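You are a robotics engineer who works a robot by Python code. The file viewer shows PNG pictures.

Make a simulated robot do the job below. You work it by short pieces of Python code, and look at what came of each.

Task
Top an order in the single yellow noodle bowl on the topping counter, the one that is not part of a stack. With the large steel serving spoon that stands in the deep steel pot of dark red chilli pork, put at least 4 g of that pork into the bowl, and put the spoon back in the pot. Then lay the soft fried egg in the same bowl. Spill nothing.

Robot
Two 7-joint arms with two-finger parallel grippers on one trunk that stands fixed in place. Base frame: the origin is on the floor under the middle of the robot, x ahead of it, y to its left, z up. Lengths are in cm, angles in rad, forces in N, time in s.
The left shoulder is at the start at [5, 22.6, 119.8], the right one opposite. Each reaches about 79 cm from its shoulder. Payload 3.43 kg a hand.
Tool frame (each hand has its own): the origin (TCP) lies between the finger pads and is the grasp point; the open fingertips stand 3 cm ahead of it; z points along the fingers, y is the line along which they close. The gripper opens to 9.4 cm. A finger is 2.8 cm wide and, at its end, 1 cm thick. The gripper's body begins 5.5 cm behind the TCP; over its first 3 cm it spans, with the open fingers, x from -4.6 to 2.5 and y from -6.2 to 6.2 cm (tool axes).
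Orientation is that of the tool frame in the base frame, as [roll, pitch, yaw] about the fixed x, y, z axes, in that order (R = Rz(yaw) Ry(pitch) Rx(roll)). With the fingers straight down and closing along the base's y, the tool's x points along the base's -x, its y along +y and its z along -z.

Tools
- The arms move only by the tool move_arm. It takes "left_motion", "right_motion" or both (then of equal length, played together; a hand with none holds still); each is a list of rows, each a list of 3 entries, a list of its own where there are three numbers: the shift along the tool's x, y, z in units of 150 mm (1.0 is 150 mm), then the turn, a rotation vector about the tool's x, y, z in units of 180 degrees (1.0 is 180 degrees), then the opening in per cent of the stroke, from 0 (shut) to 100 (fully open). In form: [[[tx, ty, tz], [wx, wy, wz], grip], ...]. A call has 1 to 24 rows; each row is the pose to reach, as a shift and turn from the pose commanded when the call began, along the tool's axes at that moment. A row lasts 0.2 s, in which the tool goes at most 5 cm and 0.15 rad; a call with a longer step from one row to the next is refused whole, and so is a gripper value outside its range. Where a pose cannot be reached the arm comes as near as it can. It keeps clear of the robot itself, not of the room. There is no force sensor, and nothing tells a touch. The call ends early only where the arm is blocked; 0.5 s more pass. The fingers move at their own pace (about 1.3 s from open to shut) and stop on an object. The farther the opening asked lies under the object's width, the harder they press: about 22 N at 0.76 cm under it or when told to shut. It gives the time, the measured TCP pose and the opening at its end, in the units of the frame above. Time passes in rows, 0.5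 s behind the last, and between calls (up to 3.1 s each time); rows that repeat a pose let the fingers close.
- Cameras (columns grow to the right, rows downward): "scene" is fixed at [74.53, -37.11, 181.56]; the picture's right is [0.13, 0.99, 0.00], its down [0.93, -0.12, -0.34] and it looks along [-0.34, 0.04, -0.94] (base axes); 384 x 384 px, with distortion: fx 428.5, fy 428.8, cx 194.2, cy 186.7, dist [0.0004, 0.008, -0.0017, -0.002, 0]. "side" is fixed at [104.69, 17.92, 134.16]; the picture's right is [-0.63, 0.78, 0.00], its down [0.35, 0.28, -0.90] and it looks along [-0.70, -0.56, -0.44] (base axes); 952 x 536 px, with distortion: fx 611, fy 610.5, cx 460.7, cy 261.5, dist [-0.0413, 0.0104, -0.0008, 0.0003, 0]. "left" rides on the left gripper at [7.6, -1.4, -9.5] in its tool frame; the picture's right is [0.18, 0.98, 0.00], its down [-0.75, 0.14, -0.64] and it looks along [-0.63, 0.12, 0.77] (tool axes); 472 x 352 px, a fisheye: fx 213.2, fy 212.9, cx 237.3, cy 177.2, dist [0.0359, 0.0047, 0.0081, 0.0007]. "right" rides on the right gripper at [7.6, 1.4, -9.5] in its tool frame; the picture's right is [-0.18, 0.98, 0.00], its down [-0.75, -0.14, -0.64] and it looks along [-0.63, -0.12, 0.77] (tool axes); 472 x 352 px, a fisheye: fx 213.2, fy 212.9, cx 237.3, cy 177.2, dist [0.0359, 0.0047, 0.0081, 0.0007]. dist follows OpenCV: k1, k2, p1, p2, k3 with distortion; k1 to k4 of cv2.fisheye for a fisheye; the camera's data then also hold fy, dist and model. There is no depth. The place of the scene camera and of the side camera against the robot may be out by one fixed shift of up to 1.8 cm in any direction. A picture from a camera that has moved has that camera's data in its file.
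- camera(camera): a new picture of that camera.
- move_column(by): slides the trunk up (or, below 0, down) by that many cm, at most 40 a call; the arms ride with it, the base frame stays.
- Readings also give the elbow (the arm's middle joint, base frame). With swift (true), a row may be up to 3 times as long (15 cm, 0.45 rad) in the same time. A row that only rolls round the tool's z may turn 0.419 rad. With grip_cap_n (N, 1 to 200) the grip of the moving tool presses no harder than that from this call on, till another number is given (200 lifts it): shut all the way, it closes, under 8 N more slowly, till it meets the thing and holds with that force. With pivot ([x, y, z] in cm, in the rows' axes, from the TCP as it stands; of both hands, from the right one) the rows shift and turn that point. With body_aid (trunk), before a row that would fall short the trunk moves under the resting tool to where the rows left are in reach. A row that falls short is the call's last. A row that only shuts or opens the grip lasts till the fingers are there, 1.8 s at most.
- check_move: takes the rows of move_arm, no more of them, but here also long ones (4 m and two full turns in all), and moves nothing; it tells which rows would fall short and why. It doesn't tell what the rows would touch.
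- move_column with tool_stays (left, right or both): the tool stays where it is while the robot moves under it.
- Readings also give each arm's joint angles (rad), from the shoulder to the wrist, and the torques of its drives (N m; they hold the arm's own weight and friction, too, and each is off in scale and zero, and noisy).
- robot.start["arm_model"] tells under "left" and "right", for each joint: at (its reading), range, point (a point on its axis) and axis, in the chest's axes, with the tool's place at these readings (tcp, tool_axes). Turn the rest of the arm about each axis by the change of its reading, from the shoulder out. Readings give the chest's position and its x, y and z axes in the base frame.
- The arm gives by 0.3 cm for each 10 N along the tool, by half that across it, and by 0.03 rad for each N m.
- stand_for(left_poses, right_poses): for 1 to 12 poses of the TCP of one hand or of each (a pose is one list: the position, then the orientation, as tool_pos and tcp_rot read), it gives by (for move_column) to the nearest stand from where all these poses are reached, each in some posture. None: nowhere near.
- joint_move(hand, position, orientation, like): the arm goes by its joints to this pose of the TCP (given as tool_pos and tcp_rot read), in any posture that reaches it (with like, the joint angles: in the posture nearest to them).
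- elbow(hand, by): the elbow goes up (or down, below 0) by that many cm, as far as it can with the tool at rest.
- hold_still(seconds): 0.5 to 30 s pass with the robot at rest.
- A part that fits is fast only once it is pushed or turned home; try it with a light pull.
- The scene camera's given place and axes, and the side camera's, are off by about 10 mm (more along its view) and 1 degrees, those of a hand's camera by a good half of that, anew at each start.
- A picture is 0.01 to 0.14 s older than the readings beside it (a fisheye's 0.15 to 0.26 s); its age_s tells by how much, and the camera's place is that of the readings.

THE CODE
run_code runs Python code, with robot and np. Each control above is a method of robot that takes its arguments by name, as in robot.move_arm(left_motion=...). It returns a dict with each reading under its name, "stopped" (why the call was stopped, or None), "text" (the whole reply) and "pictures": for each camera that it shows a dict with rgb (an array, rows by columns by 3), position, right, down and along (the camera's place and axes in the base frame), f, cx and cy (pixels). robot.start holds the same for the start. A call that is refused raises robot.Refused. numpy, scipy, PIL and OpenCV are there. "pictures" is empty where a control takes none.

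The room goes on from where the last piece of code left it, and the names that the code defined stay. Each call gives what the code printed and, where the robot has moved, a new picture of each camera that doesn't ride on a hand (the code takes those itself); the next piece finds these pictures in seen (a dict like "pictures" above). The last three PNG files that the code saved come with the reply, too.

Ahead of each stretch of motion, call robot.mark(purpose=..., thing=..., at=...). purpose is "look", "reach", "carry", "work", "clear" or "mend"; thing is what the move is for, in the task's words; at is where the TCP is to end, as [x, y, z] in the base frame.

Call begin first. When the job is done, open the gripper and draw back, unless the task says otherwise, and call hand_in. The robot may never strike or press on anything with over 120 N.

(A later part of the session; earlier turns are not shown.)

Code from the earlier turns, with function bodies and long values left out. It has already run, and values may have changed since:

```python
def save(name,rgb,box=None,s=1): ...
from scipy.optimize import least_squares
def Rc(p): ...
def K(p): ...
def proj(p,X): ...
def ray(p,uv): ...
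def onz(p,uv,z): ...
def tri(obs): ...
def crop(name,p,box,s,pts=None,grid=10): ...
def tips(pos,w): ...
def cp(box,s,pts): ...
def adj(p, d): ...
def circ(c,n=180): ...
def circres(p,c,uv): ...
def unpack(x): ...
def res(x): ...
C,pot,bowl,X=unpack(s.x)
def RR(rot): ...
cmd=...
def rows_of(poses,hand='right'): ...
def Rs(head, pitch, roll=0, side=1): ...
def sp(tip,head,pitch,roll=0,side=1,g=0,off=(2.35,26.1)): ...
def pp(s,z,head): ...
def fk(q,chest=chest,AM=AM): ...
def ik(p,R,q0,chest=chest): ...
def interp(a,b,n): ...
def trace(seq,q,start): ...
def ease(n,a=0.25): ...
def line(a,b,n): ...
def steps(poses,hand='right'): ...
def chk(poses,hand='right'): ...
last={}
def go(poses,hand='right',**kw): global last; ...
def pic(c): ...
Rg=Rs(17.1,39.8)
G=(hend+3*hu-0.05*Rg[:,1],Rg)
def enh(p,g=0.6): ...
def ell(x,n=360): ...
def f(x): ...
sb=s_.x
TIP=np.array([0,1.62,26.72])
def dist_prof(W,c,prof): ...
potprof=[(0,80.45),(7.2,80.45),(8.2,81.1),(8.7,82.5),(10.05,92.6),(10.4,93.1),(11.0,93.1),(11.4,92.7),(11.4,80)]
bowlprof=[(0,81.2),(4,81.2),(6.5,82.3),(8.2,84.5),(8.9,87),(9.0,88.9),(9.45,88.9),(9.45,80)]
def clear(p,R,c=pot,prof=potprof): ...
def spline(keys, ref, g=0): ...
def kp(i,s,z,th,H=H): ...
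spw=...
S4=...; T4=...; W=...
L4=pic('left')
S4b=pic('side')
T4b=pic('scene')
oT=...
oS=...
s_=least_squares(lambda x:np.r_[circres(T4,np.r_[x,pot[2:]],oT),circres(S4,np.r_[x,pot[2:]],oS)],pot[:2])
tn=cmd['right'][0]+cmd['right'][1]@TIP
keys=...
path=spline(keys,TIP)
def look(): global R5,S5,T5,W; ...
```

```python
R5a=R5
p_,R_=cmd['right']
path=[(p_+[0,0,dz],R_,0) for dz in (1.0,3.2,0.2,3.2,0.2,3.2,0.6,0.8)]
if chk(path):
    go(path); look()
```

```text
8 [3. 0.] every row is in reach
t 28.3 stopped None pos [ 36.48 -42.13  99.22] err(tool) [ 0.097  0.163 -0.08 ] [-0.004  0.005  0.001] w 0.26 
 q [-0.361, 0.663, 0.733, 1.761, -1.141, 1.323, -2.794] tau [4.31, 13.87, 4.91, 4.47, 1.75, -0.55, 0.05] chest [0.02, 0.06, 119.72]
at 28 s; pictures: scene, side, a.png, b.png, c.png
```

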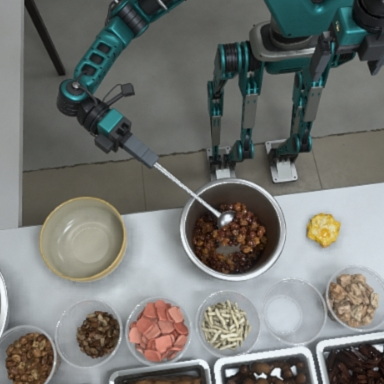

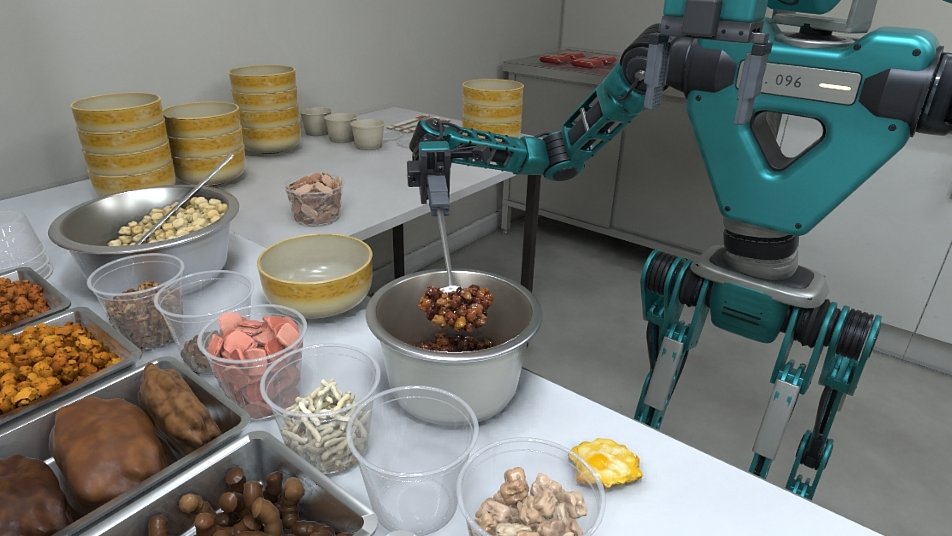

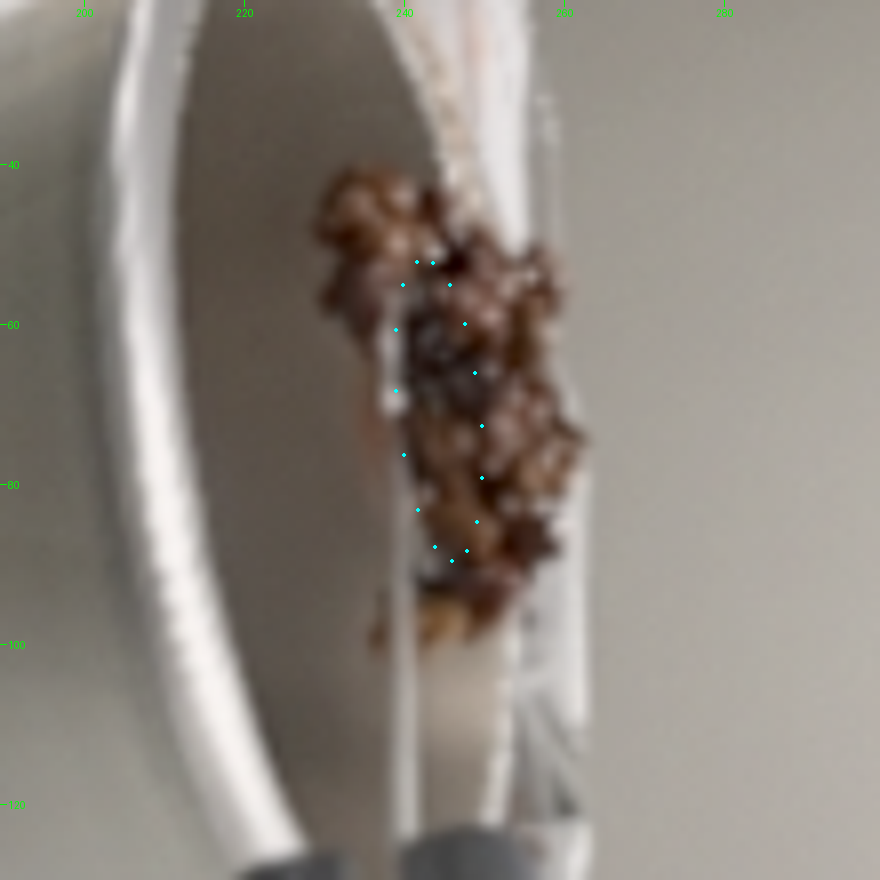

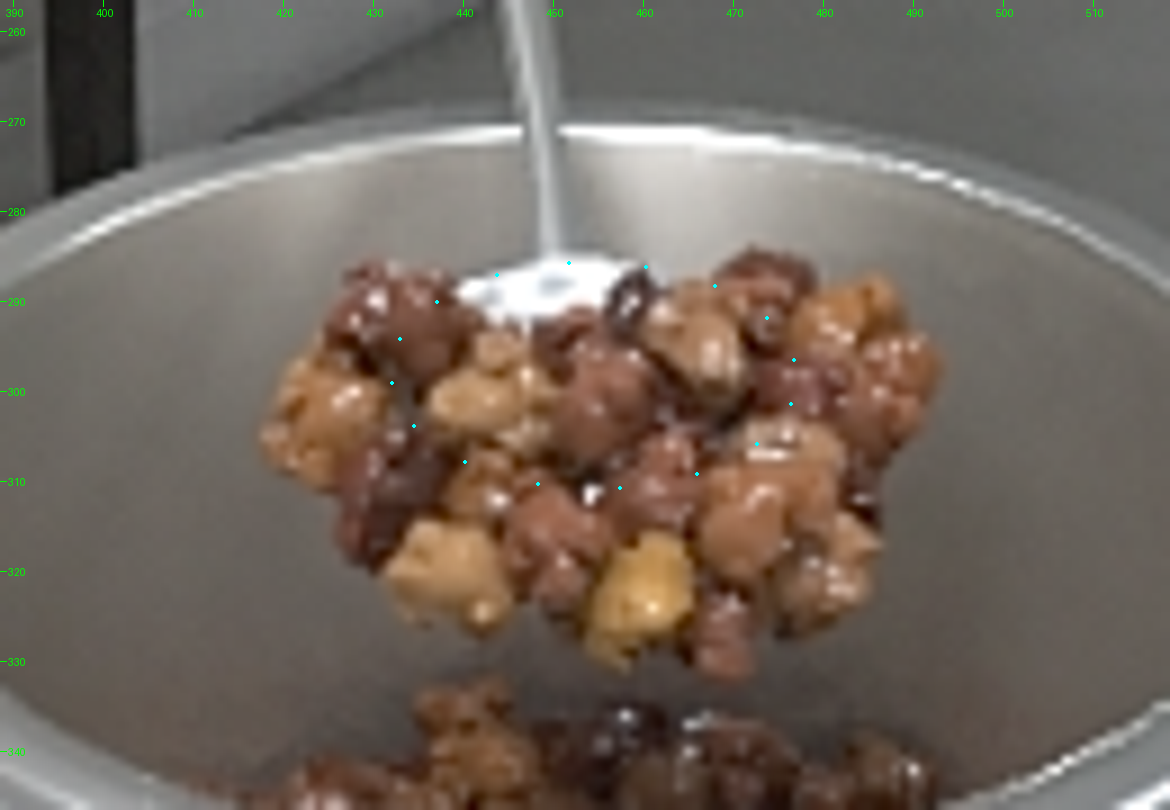

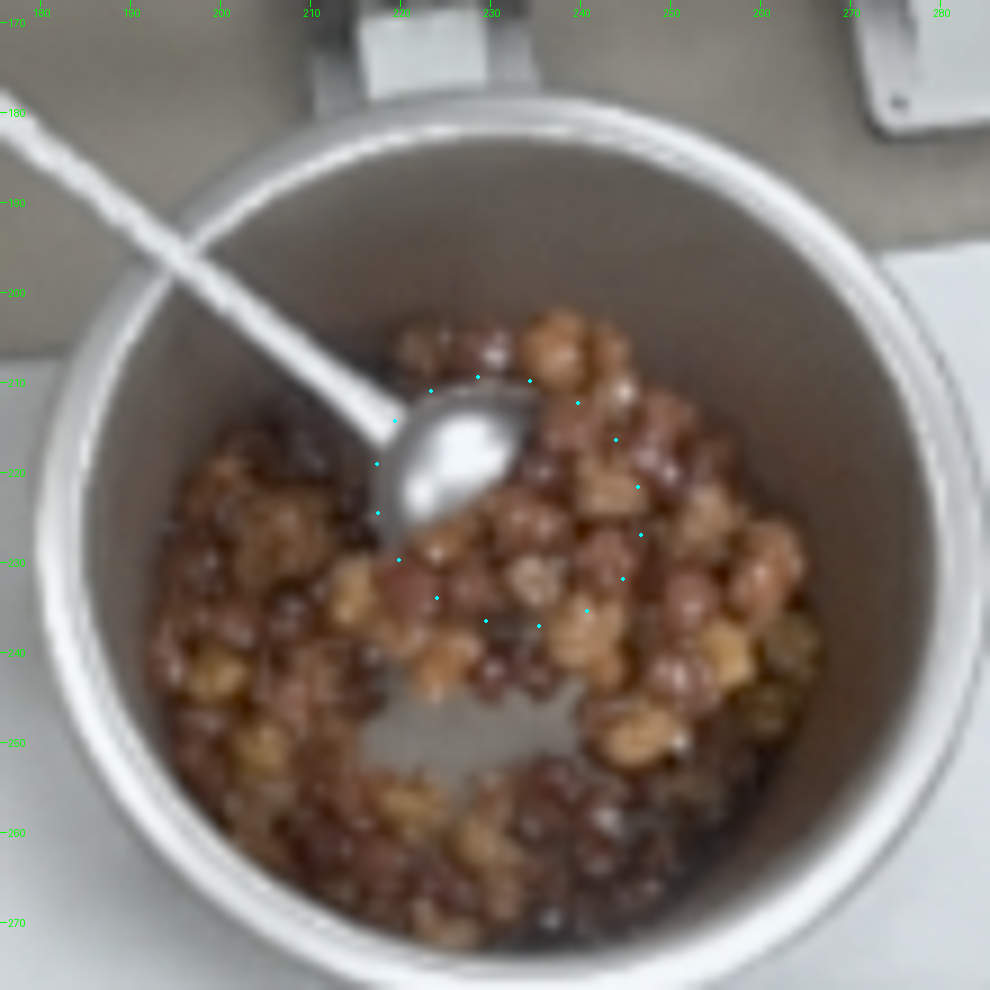

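```python
LC=np.array([0.2,1.2,26.0])
l0=cmd['right'][0]+cmd['right'][1]@LC; print(l0)
bx,by=bowl[:2]
def carry(hd):
    keys=[[0,*l0,46,14,0],[1,*(l0+[0,-0.05,0.35]),46,14,0],[5,l0[0]-0.3,l0[1]-2.8,97.8,43,13,0],[9,53.2,-34.5,98.3,43-(43-hd)*.27,13,0],[14,51.3,-46.5,97.3,43-(43-hd)*.66,13,0],[19,bx+.2,by+1.8,94.2,hd+1.5,14,0],[22,bx,by+.1,92.4,hd,16,0],[23,bx,by,92.2,hd,16.5,0]]
    return spline(keys,LC)
def lp_(x,y,z,hd,pi,ro): R=Rs(hd,pi,ro); return (np.array([x,y,z])-R@LC,R,0)
for hd in (-20,-10,0,10,20):
    c=carry(hd)
    for pi,ro in ((45,100),(70,60),(80,0)):
        s2=c[1::2]+[lp_(bx,by,87,hd,32,0),lp_(bx,by,86,hd,(32+pi)/2,ro/2),lp_(bx,by,86,hd,pi,ro)]
        print(hd,pi,ro,robot.check_move(right_motion=rows_of(s2))['text'][:140])
```

```text
[ 54.159 -23.675  93.917]
-20 45 100 every row is in reach
-20 70 60 every row is in reach
-20 80 0 every row is in reach
-10 45 100 every row is in reach
-10 70 60 every row is in reach
-10 80 0 every row is in reach
0 45 100 every row is in reach
0 70 60 every row is in reach
0 80 0 every row is in reach
10 45 100 every row is in reach
10 70 60 every row is in reach
10 80 0 every row is in reach
20 45 100 every row is in reach
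20 70 60 every row is in reach
20 80 0 every row is in reach
at 28 s; pictures: scene, side
```

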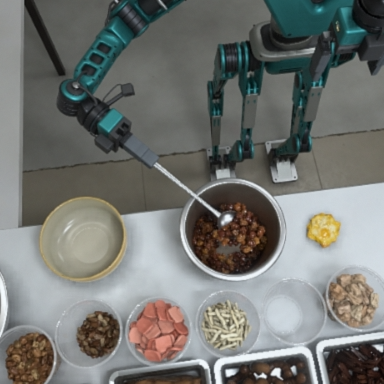

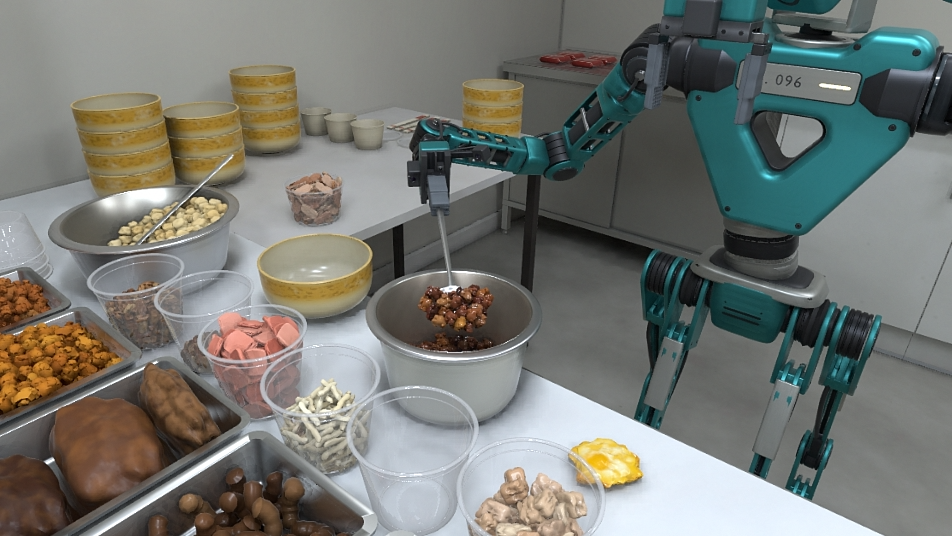

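```python
a_=np.linspace(0,2*np.pi,24,endpoint=False)
loadpts=np.array([[0.2+r*5.6*np.cos(a),y,25.8+r*4.8*np.sin(a)] for a in a_ for r in (0.5,1) for y in(-2.2,3)])
path=carry(0)
for i,(p,R,g) in enumerate(path):
    Wl=p+loadpts@R.T
    print(i+1,np.round(p,1),np.round(p+R@LC,1),'pot',round(dist_prof(Wl,pot,potprof),1),clear(p,R)[1],'bowl',round(dist_prof(Wl,bowl,bowlprof),1),clear(p,R,bowl,bowlprof)[1])
ok=all(dist_prof(p+loadpts@R.T,pot,potprof)>1.0 and dist_prof(p+loadpts@R.T,bowl,bowlprof)>1.0 for p,R,g in path)
if ok and chk(path):
    robot.mark(purpose='carry',thing='dark red chilli pork',at=list(map(float,path[-1][0])))
    go(path); look()
```

```text
1 [ 36.6 -42.2  99.4] [ 54.2 -23.7  94.3] pot 3.7 2.67 bowl 19.4 9.09
2 [ 36.5 -42.4 100.1] [ 54.1 -24.   95. ] pot 4.1 3.33 bowl 19.3 9.57
3 [ 36.2 -42.9 101.1] [ 54.1 -24.6  96.2] pot 4.0 4.22 bowl 18.9 10.33
4 [ 35.7 -43.4 102. ] [ 54.  -25.5  97.2] pot 3.8 5.02 bowl 18.4 11.15
5 [ 35.3 -44.1 102.5] [ 53.9 -26.5  97.8] pot 3.4 5.37 bowl 17.6 11.76
6 [ 34.6 -44.9 102.7] [ 53.7 -27.9  98. ] pot 2.6 5.27 bowl 16.4 12.37
7 [ 33.6 -45.9 102.8] [ 53.6 -29.9  98.2] pot 1.7 5.0 bowl 14.6 13.28
8 [ 32.5 -47.  102.9] [ 53.4 -32.2  98.3] pot 1.2 5.04 bowl 12.6 14.35
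9 [ 31.4 -48.  103. ] [ 53.2 -34.5  98.3] pot 1.0 5.46 bowl 10.7 13.4
10 [ 30.4 -49.  102.9] [ 52.9 -36.8  98.2] pot 0.8 6.43 bowl 9.0 12.29
11 [ 29.3 -50.1 102.8] [ 52.5 -39.3  98.1] pot 0.8 7.83 bowl 7.2 10.96
12 [ 28.3 -51.2 102.5] [ 52.1 -41.8  97.9] pot 1.1 9.48 bowl 5.9 9.75
13 [ 27.3 -52.2 102.3] [ 51.7 -44.2  97.6] pot 2.8 11.25 bowl 5.0 8.85
14 [ 26.6 -53.2 102. ] [ 51.3 -46.5  97.3] pot 4.9 12.97 bowl 4.4 8.3
15 [ 25.9 -54.  101.6] [ 51.  -48.7  96.9] pot 7.0 14.68 bowl 3.7 7.87
16 [ 25.3 -54.9 101.1] [ 50.6 -51.   96.3] pot 9.2 16.45 bowl 3.0 7.33
17 [ 24.9 -55.7 100.4] [ 50.3 -53.1  95.6] pot 11.3 18.13 bowl 2.5 6.89
18 [ 24.6 -56.4  99.9] [ 50.1 -54.9  94.9] pot 13.0 19.55 bowl 2.3 6.4
19 [ 24.4 -57.   99.3] [ 49.9 -56.1  94.2] pot 14.2 20.54 bowl 2.5 5.85
20 [ 24.4 -57.4  98.9] [ 49.8 -56.9  93.5] pot 15.0 21.2 bowl 2.7 5.28
21 [ 24.4 -57.8  98.6] [ 49.8 -57.5  92.9] pot 15.5 21.73 bowl 2.9 4.74
22 [ 24.4 -58.   98.4] [ 49.7 -57.8  92.4] pot 15.8 22.02 bowl 3.1 4.39
23 [ 24.5 -58.1  98.4] [ 49.7 -57.9  92.2] pot 15.9 22.12 bowl 3.1 4.26
at 28 s; pictures: none, as the robot has not moved
```

```python
hd=0
keys=[[0,*l0,46,14,0],[1,*(l0+[0,-0.05,0.4]),46,14,0],[5,l0[0]-0.3,l0[1]-2.8,98.4,43,13,0],[9,53.2,-34.5,99.3,43-(43-hd)*.27,13,0],[14,51.3,-46.5,98.0,43-(43-hd)*.66,13,0],[19,bx+.2,by+1.8,94.4,hd+1.5,14,0],[23,bx,by+.1,91.5,hd,17,0],[24,bx,by,91.3,hd,17.5,0]]
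path=spline(keys,LC)
m=[min(dist_prof(p+loadpts@R.T,pot,potprof),dist_prof(p+loadpts@R.T,bowl,bowlprof)) for p,R,g in path]; print(np.round(m,1))
if min(m)>1.3 and chk(path):
    robot.mark(purpose='carry',thing='dark red chilli pork',at=list(map(float,path[-1][0])))
    go(path); look()
```

```text
[3.7 4.1 4.1 4.  3.8 3.1 2.5 2.1 2.  1.8 1.7 1.9 3.2 5.1 4.3 3.6 2.9 2.7 2.6 2.6 2.7 2.8 3.  3. ]
24 [1.552 0.061] every row is in reach
t 33.5 stopped None pos [ 24.43 -58.23  98.01] err(tool) [-0.121 -0.008 -0.147] [-0.003  0.002  0.003] w 0.26 
 q [-0.627, 0.363, 1.222, 1.854, -1.377, 1.054, -2.599] tau [-1.97, 10.58, 5.11, 4.3, 1.65, -0.61, -0.04] chest [-0.04, 0.08, 119.83]
at 33 s; pictures: scene, side, a.png, b.png, c.png
```

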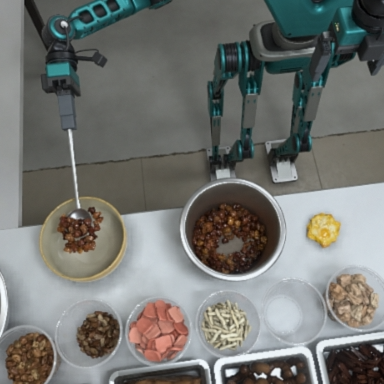

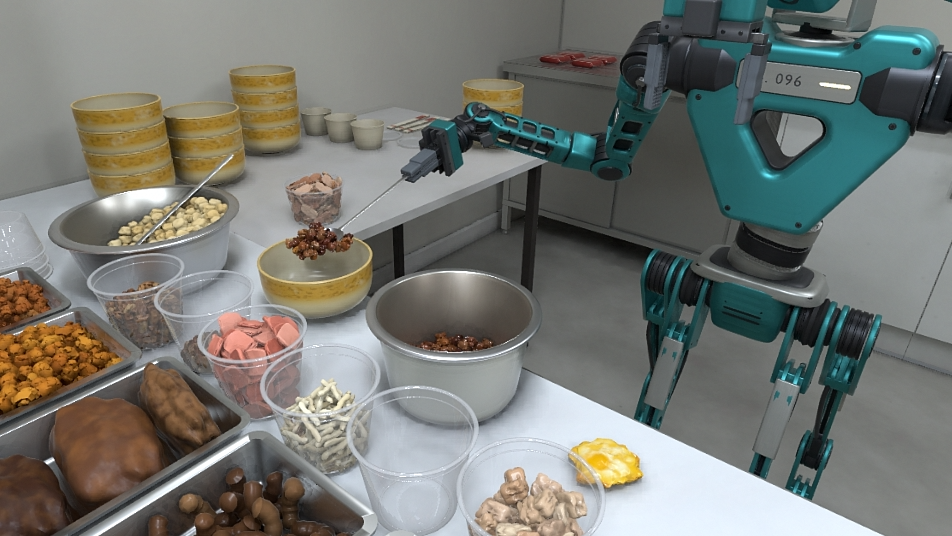

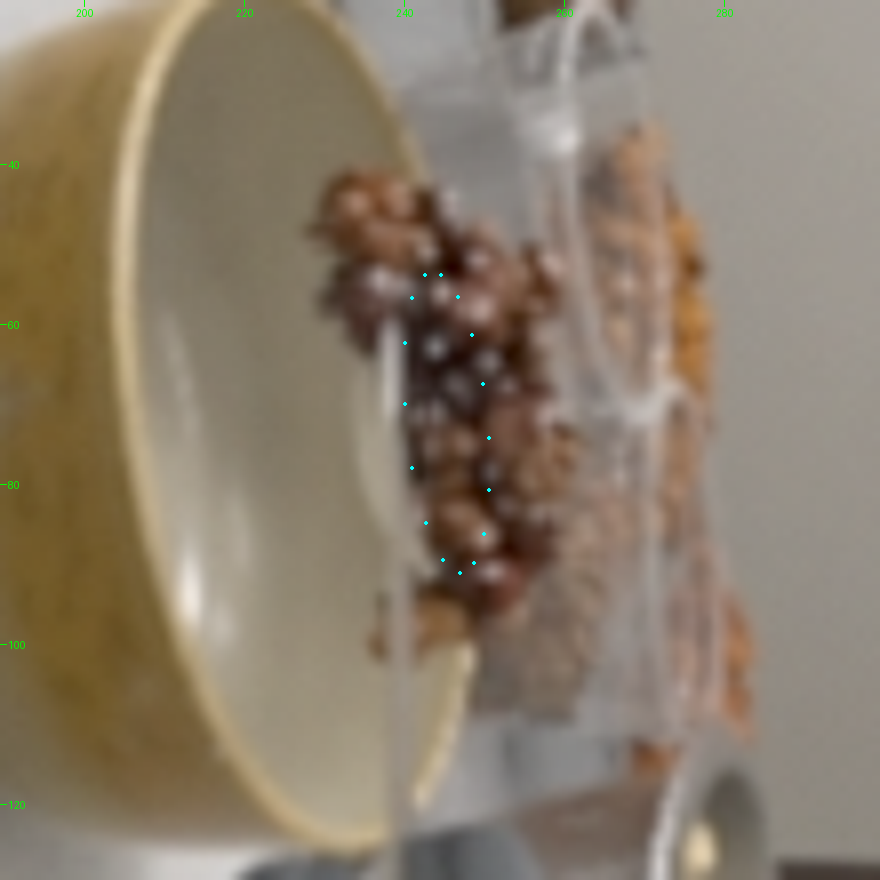

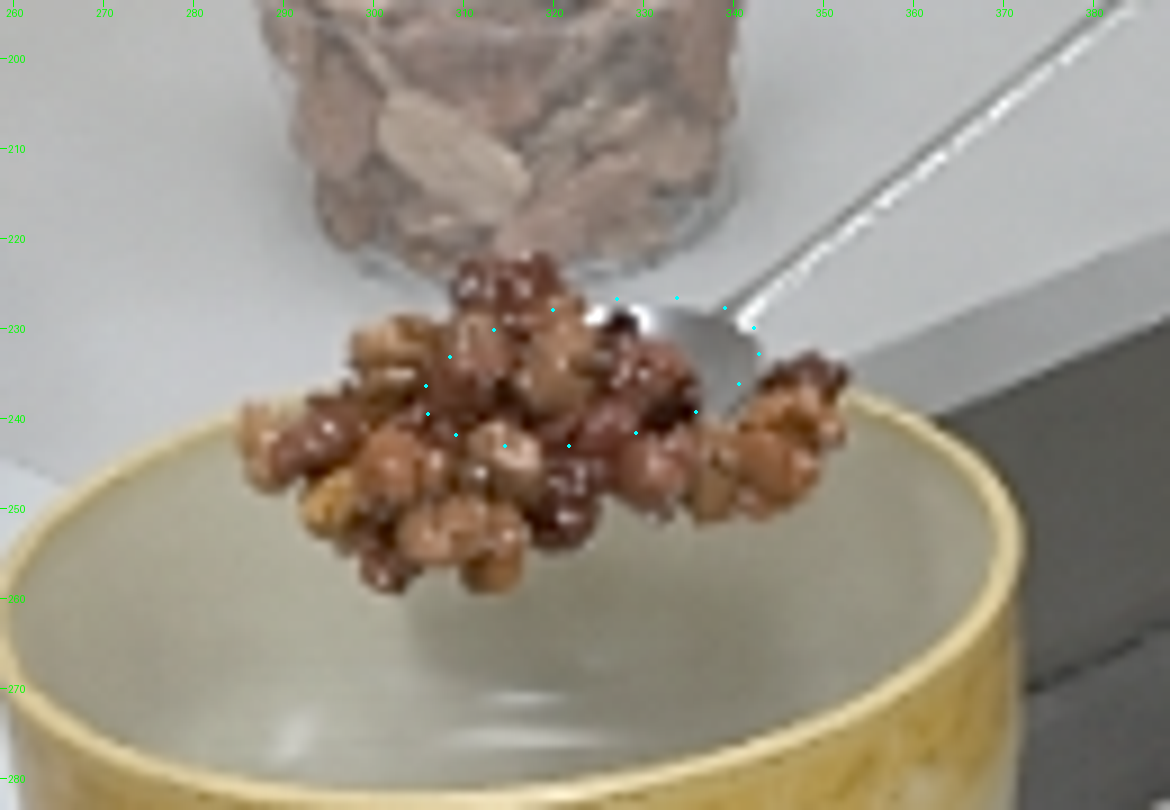

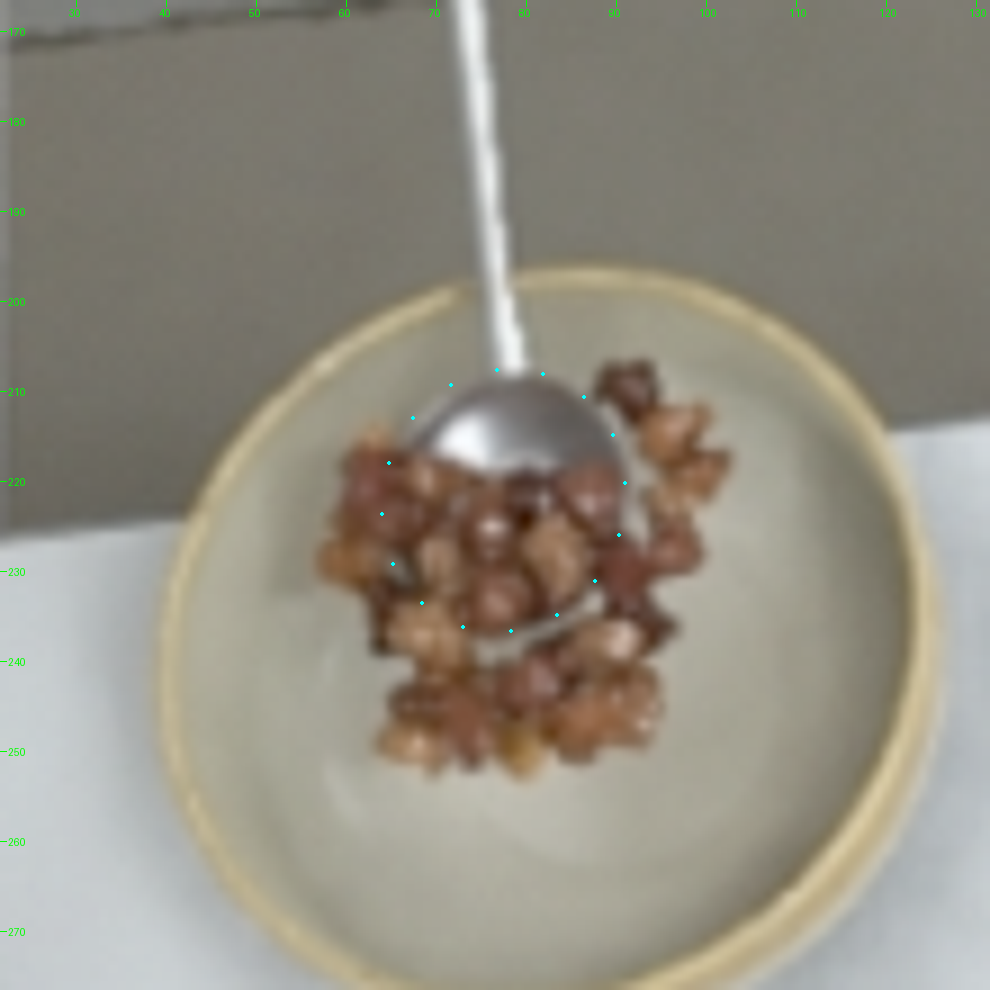

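```python
l1=cmd['right'][0]+cmd['right'][1]@LC
keys=[[0,*l1,0,17.5,0],[4,bx+.3,by+.2,87.8,0,31,4],[8,bx+.6,by+.4,86.8,0,42,36],[12,bx+.6,by+.7,86.9,0,46,80],[15,bx+.6,by+.9,87.2,0,46,106],[16,bx+.6,by+.9,87.2,0,46,110]]
path=spline(keys,LC)
print([(round(dist_prof(p+loadpts@R.T,bowl,bowlprof),1),)+tuple(map(float,clear(p,R,bowl,bowlprof))) for p,R,g in path])
print(steps(path))
```

```text
[(np.float64(2.9), 3.97, 2.98), (np.float64(2.6), 3.82, 2.56), (np.float64(2.0), 3.84, 2.33), (np.float64(1.3), 3.95, 2.34), (np.float64(0.8), 4.12, 2.5), (np.float64(0.3), 4.29, 2.71), (np.float64(-0.1), 4.43, 2.95), (np.float64(-0.3), 4.51, 3.2), (np.float64(-0.4), 4.44, 3.46), (np.float64(-0.3), 4.33, 3.74), (np.float64(-0.0), 4.27, 4.01), (np.float64(0.3), 4.27, 4.23), (np.float64(0.6), 4.33, 4.45), (np.float64(0.7), 4.35, 4.71), (np.float64(0.7), 4.33, 4.91), (np.float64(0.7), 4.33, 5.0)]
[1.263 0.204]
at 33 s; pictures: none, as the robot has not moved
```

```python
keys=[[0,*l1,0,17.5,0],[4,bx+.2,by+.2,88.3,0,29,7],[8,bx+.3,by+.3,87.4,0,39,33],[13,bx+.3,by+.6,87.3,0,45,72],[18,bx+.3,by+.8,87.5,0,46,107],[19,bx+.3,by+.8,87.5,0,46,110]]
path=spline(keys,LC)
print([round(float(dist_prof(p+loadpts@R.T,bowl,bowlprof)),1) for p,R,g in path])
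if chk(path):
    robot.mark(purpose='work',thing='dark red chilli pork into the yellow noodle bowl',at=list(map(float,path[-1][0])))
    go(path); look()
```

```text
[2.9, 2.7, 2.4, 1.8, 1.4, 0.9, 0.5, 0.3, 0.2, 0.1, 0.2, 0.3, 0.4, 0.7, 0.9, 1.1, 1.0, 1.0, 1.0]
19 [1.069 0.143] every row is in reach
t 37.7 stopped None pos [ 32.07 -55.89 106.43] err(tool) [-0.    -0.024 -0.093] [-0.004  0.003 -0.   ] w 0.24 
 q [-0.74, 0.909, 1.223, 1.984, -1.733, 1.314, 0.129] tau [1.13, 12.13, 6.24, 2.38, 0.27, -0.81, -0.12] chest [-0.05, 0.09, 119.83]
at 39 s; pictures: scene, side, a.png, b.png, c.png
```

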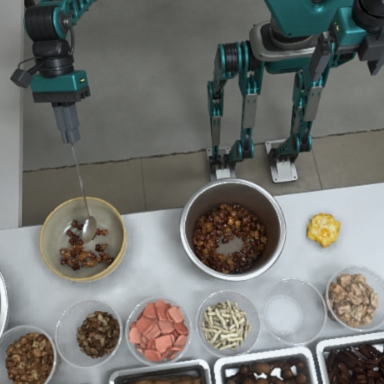

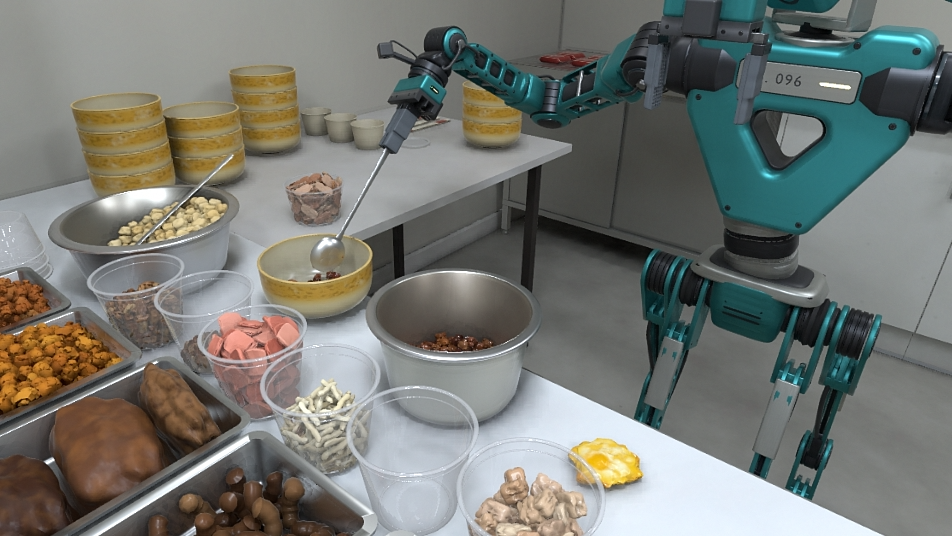

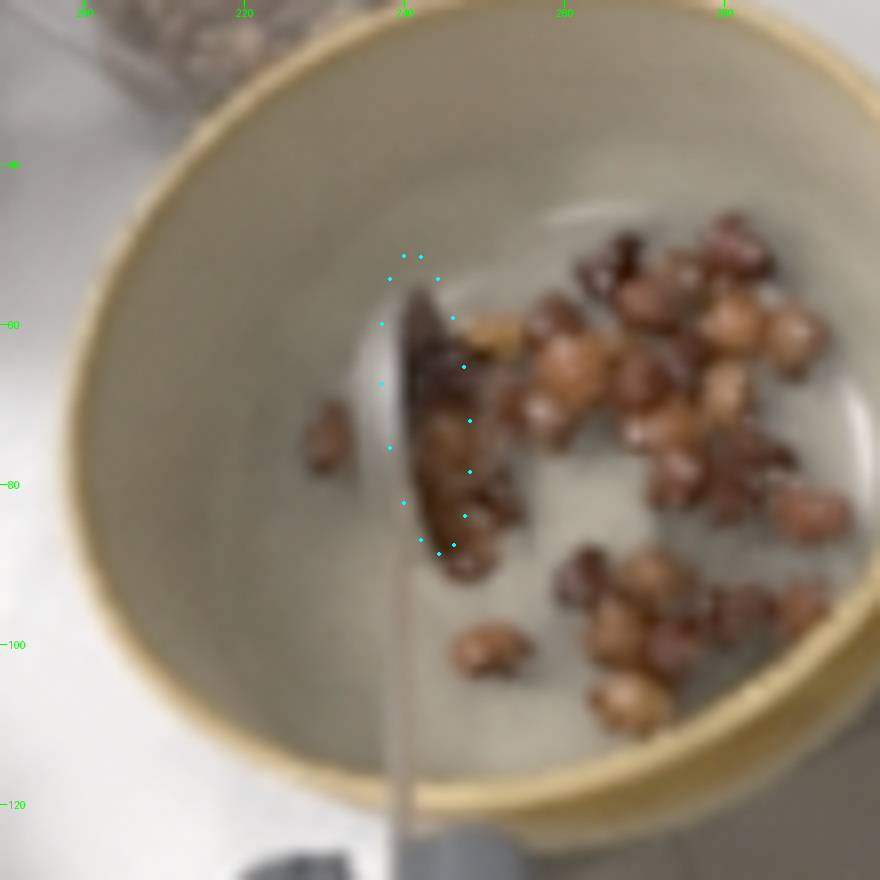

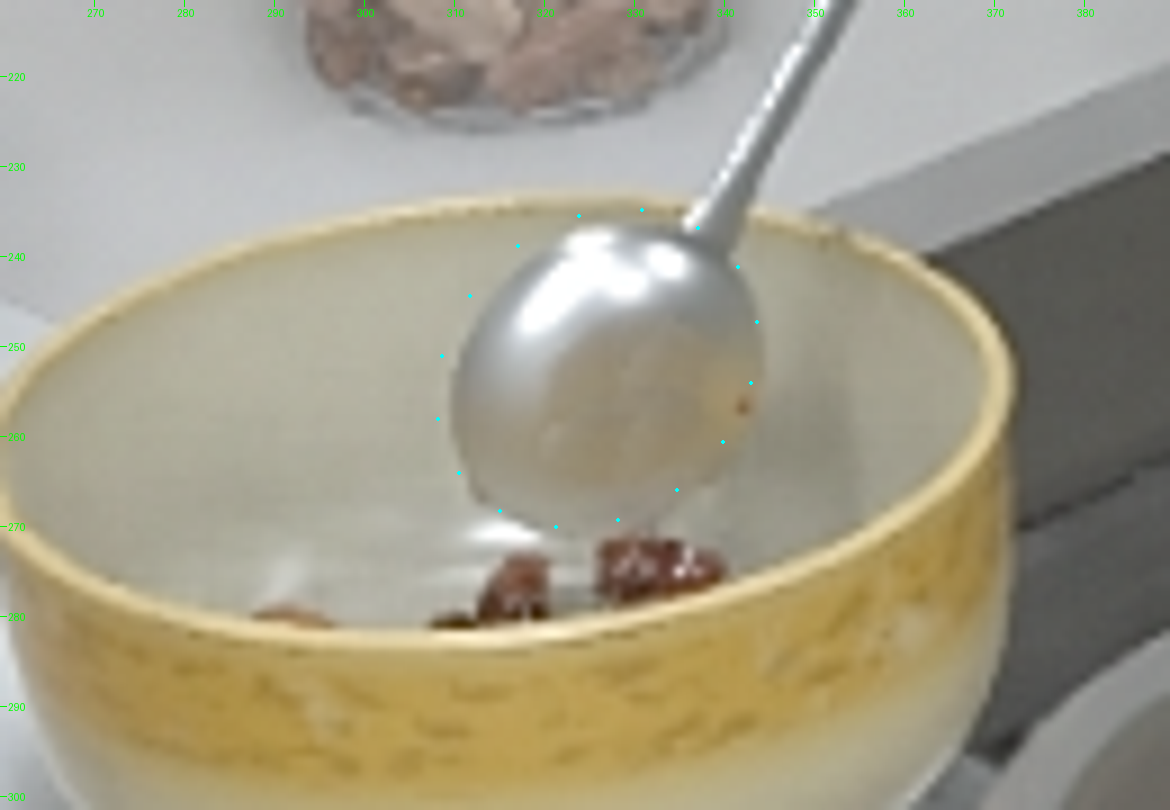

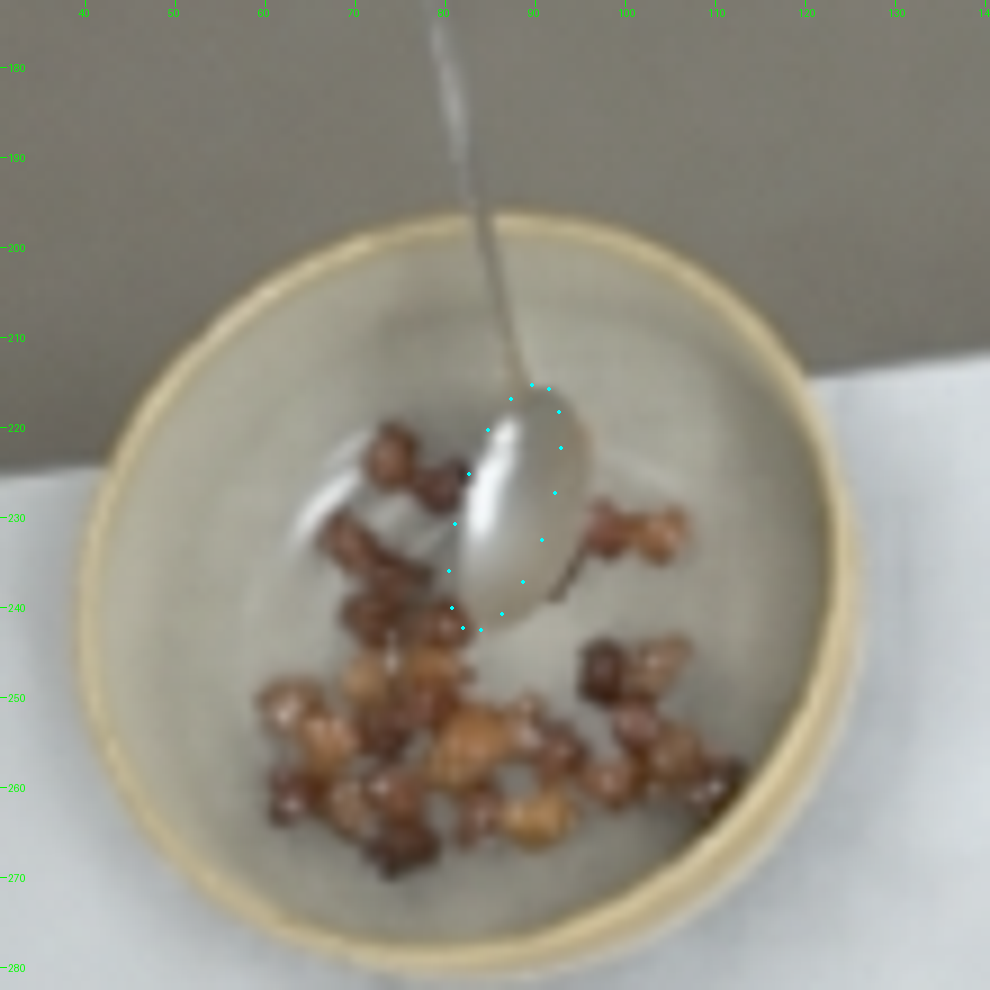

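```python
L5=pic('left')
crop('a.png',enh(R5,.5),(225,48,265,98),20,grid=5)
Wg=G[0]+[0.24,0.42,0]+ell(sb,16)@Rg.T
crop('b.png',enh(T5,.6),(175,175,290,285),9,proj(T5,Wg))
crop('c.png',enh(L5,.7),(0,55,190,190),6,proj(L5,Wg),grid=20)
```

```text
at 42 s; pictures: a.png, b.png, c.png
```

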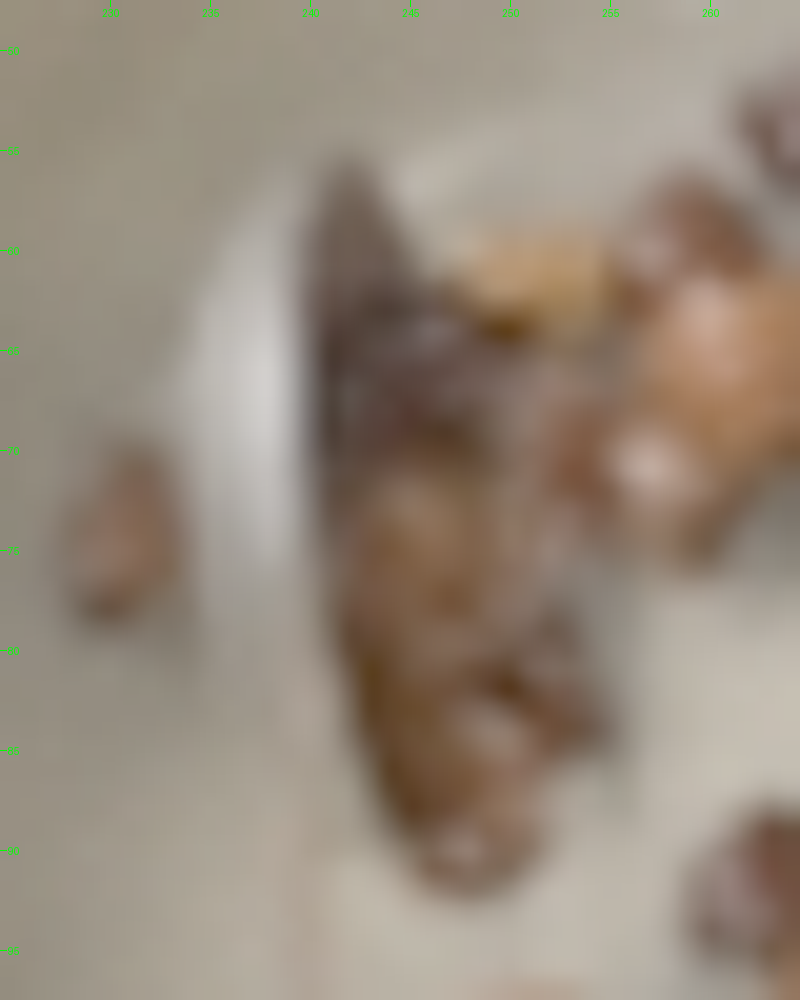

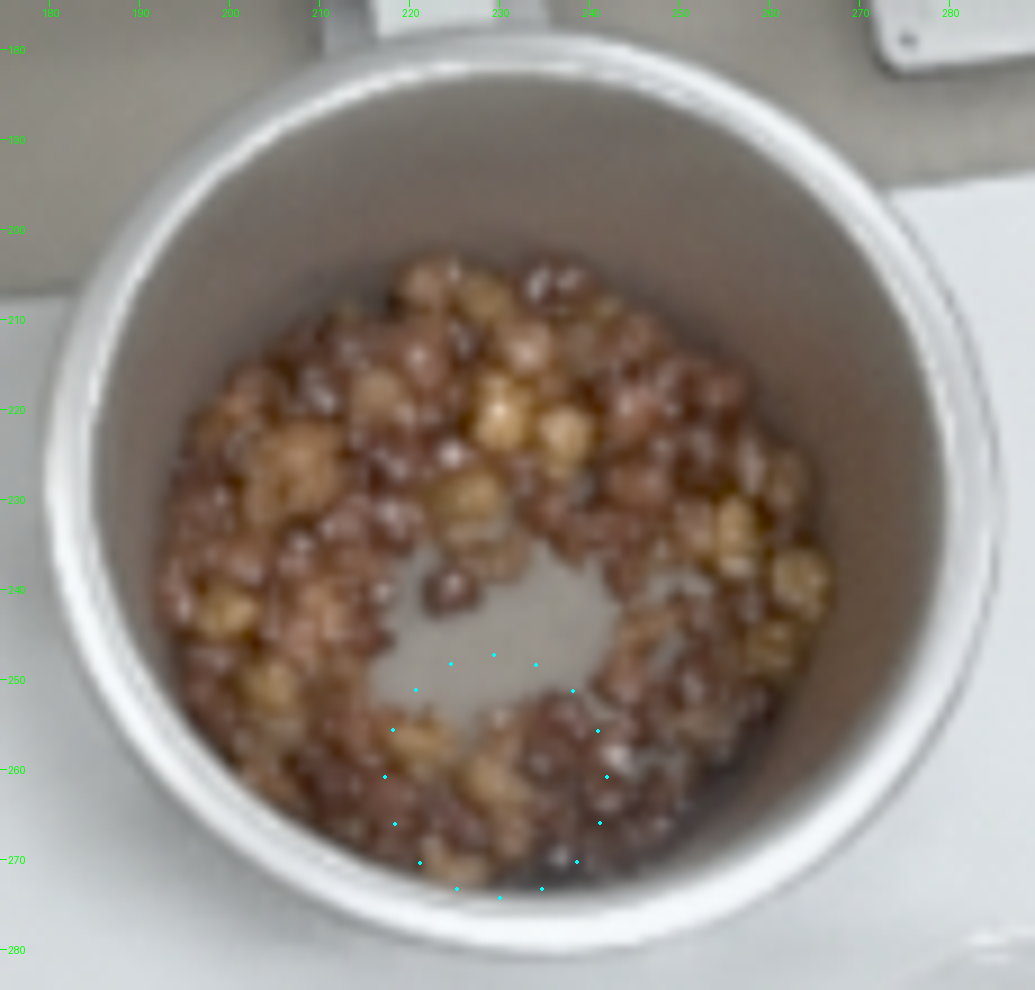

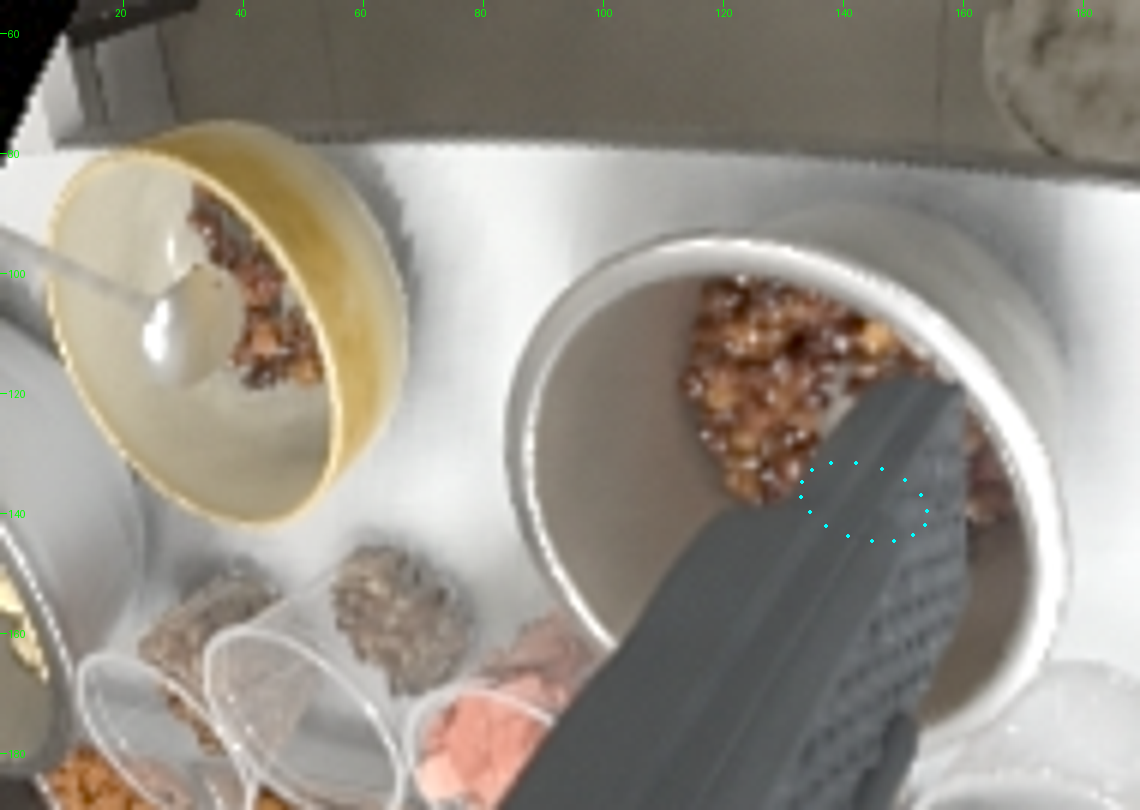

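```python
l1=cmd['right'][0]+cmd['right'][1]@LC
keys=[[0,*l1,0,46,110],[1,*(l1+[0,0,0.1]),0,46,106],[7,bx+1.2,by+.9,88.6,1,39,59],[13,bx+2.2,by+1.3,91.2,3,26,13],[15,bx+2.4,by+1.6,92.6,4,21.5,2],[16,bx+2.4,by+1.7,92.9,4,20.5,0]]
path=spline(keys,LC)
print([tuple(map(float,clear(p,R,bowl,bowlprof))) for p,R,g in path])
if chk(path):
    robot.mark(purpose='carry',thing='large steel serving spoon back to the pot',at=list(map(float,G[0]+[0.2,0.4,0])))
    go(path); look()
```

```text
[(4.16, 5.0), (4.19, 4.94), (4.29, 4.86), (4.43, 4.77), (4.62, 4.69), (4.82, 4.63), (5.0, 4.61), (5.2, 4.63), (5.44, 4.69), (5.68, 4.8), (5.82, 4.95), (5.81, 5.15), (5.86, 5.4), (6.0, 5.8), (6.18, 6.13), (6.25, 6.23)]
16 [0.688 0.157] every row is in reach
Traceback (most recent call last):
  File "code28", line 8, in <module>
    go(path); look()
    ~~^^^^^^
  File "code12", line 17, in go
    r=robot.move_arm(**{hand+'_motion':rows_of(poses,hand)},**kw); last=r
Refused: row 5 steps farther than a row can; nothing moved
at 46 s; pictures: scene, side
```

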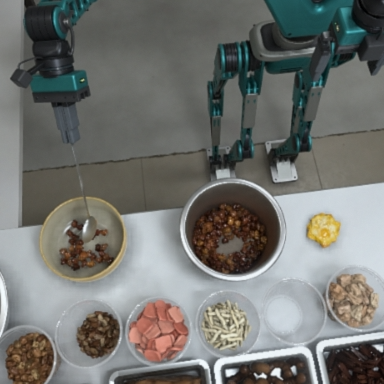

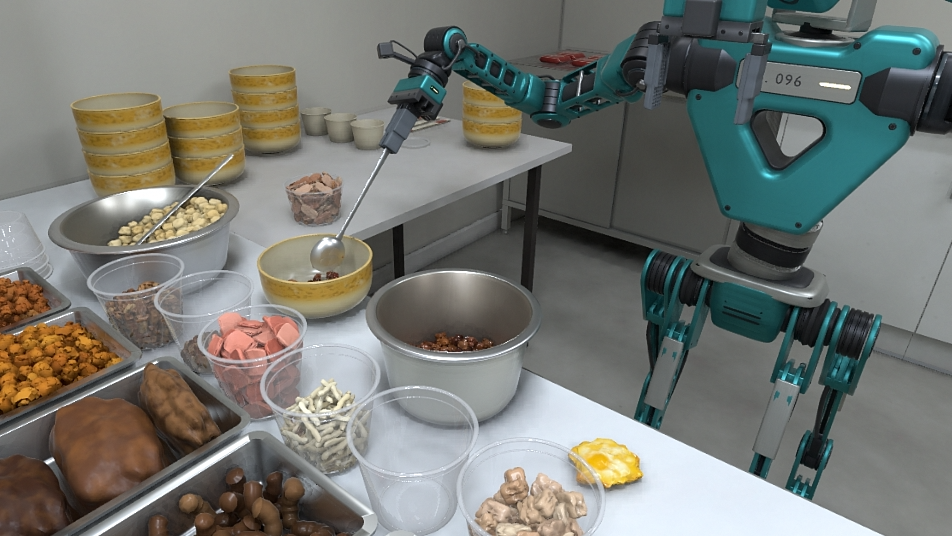

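```python
keys=[[0,*l1,0,46,110],[1,*(l1+[0,0,0.1]),0,46,106],[8,bx+1.2,by+.9,88.6,1,39,59],[15,bx+2.2,by+1.3,91.2,3,26,13],[17,bx+2.4,by+1.6,92.6,4,21.5,2],[18,bx+2.4,by+1.7,92.9,4,20.5,0]]
path=spline(keys,LC)
if chk(path) and steps(path)[1]<0.15:
    go(path); look()
```

```text
18 [0.578 0.133] every row is in reach
t 53.2 stopped None pos [ 27.34 -58.12 100.91] err(tool) [ 0.022 -0.005 -0.094] [0.002 0.001 0.005] w 0.24 
 q [-0.618, 0.503, 1.21, 1.855, -1.422, 1.096, -2.468] tau [-1.81, 13.02, 4.91, 3.79, 1.08, -0.64, 0.08] chest [-0.04, 0.08, 119.87]
at 54 s; pictures: scene, side, a.png, b.png, c.png
```

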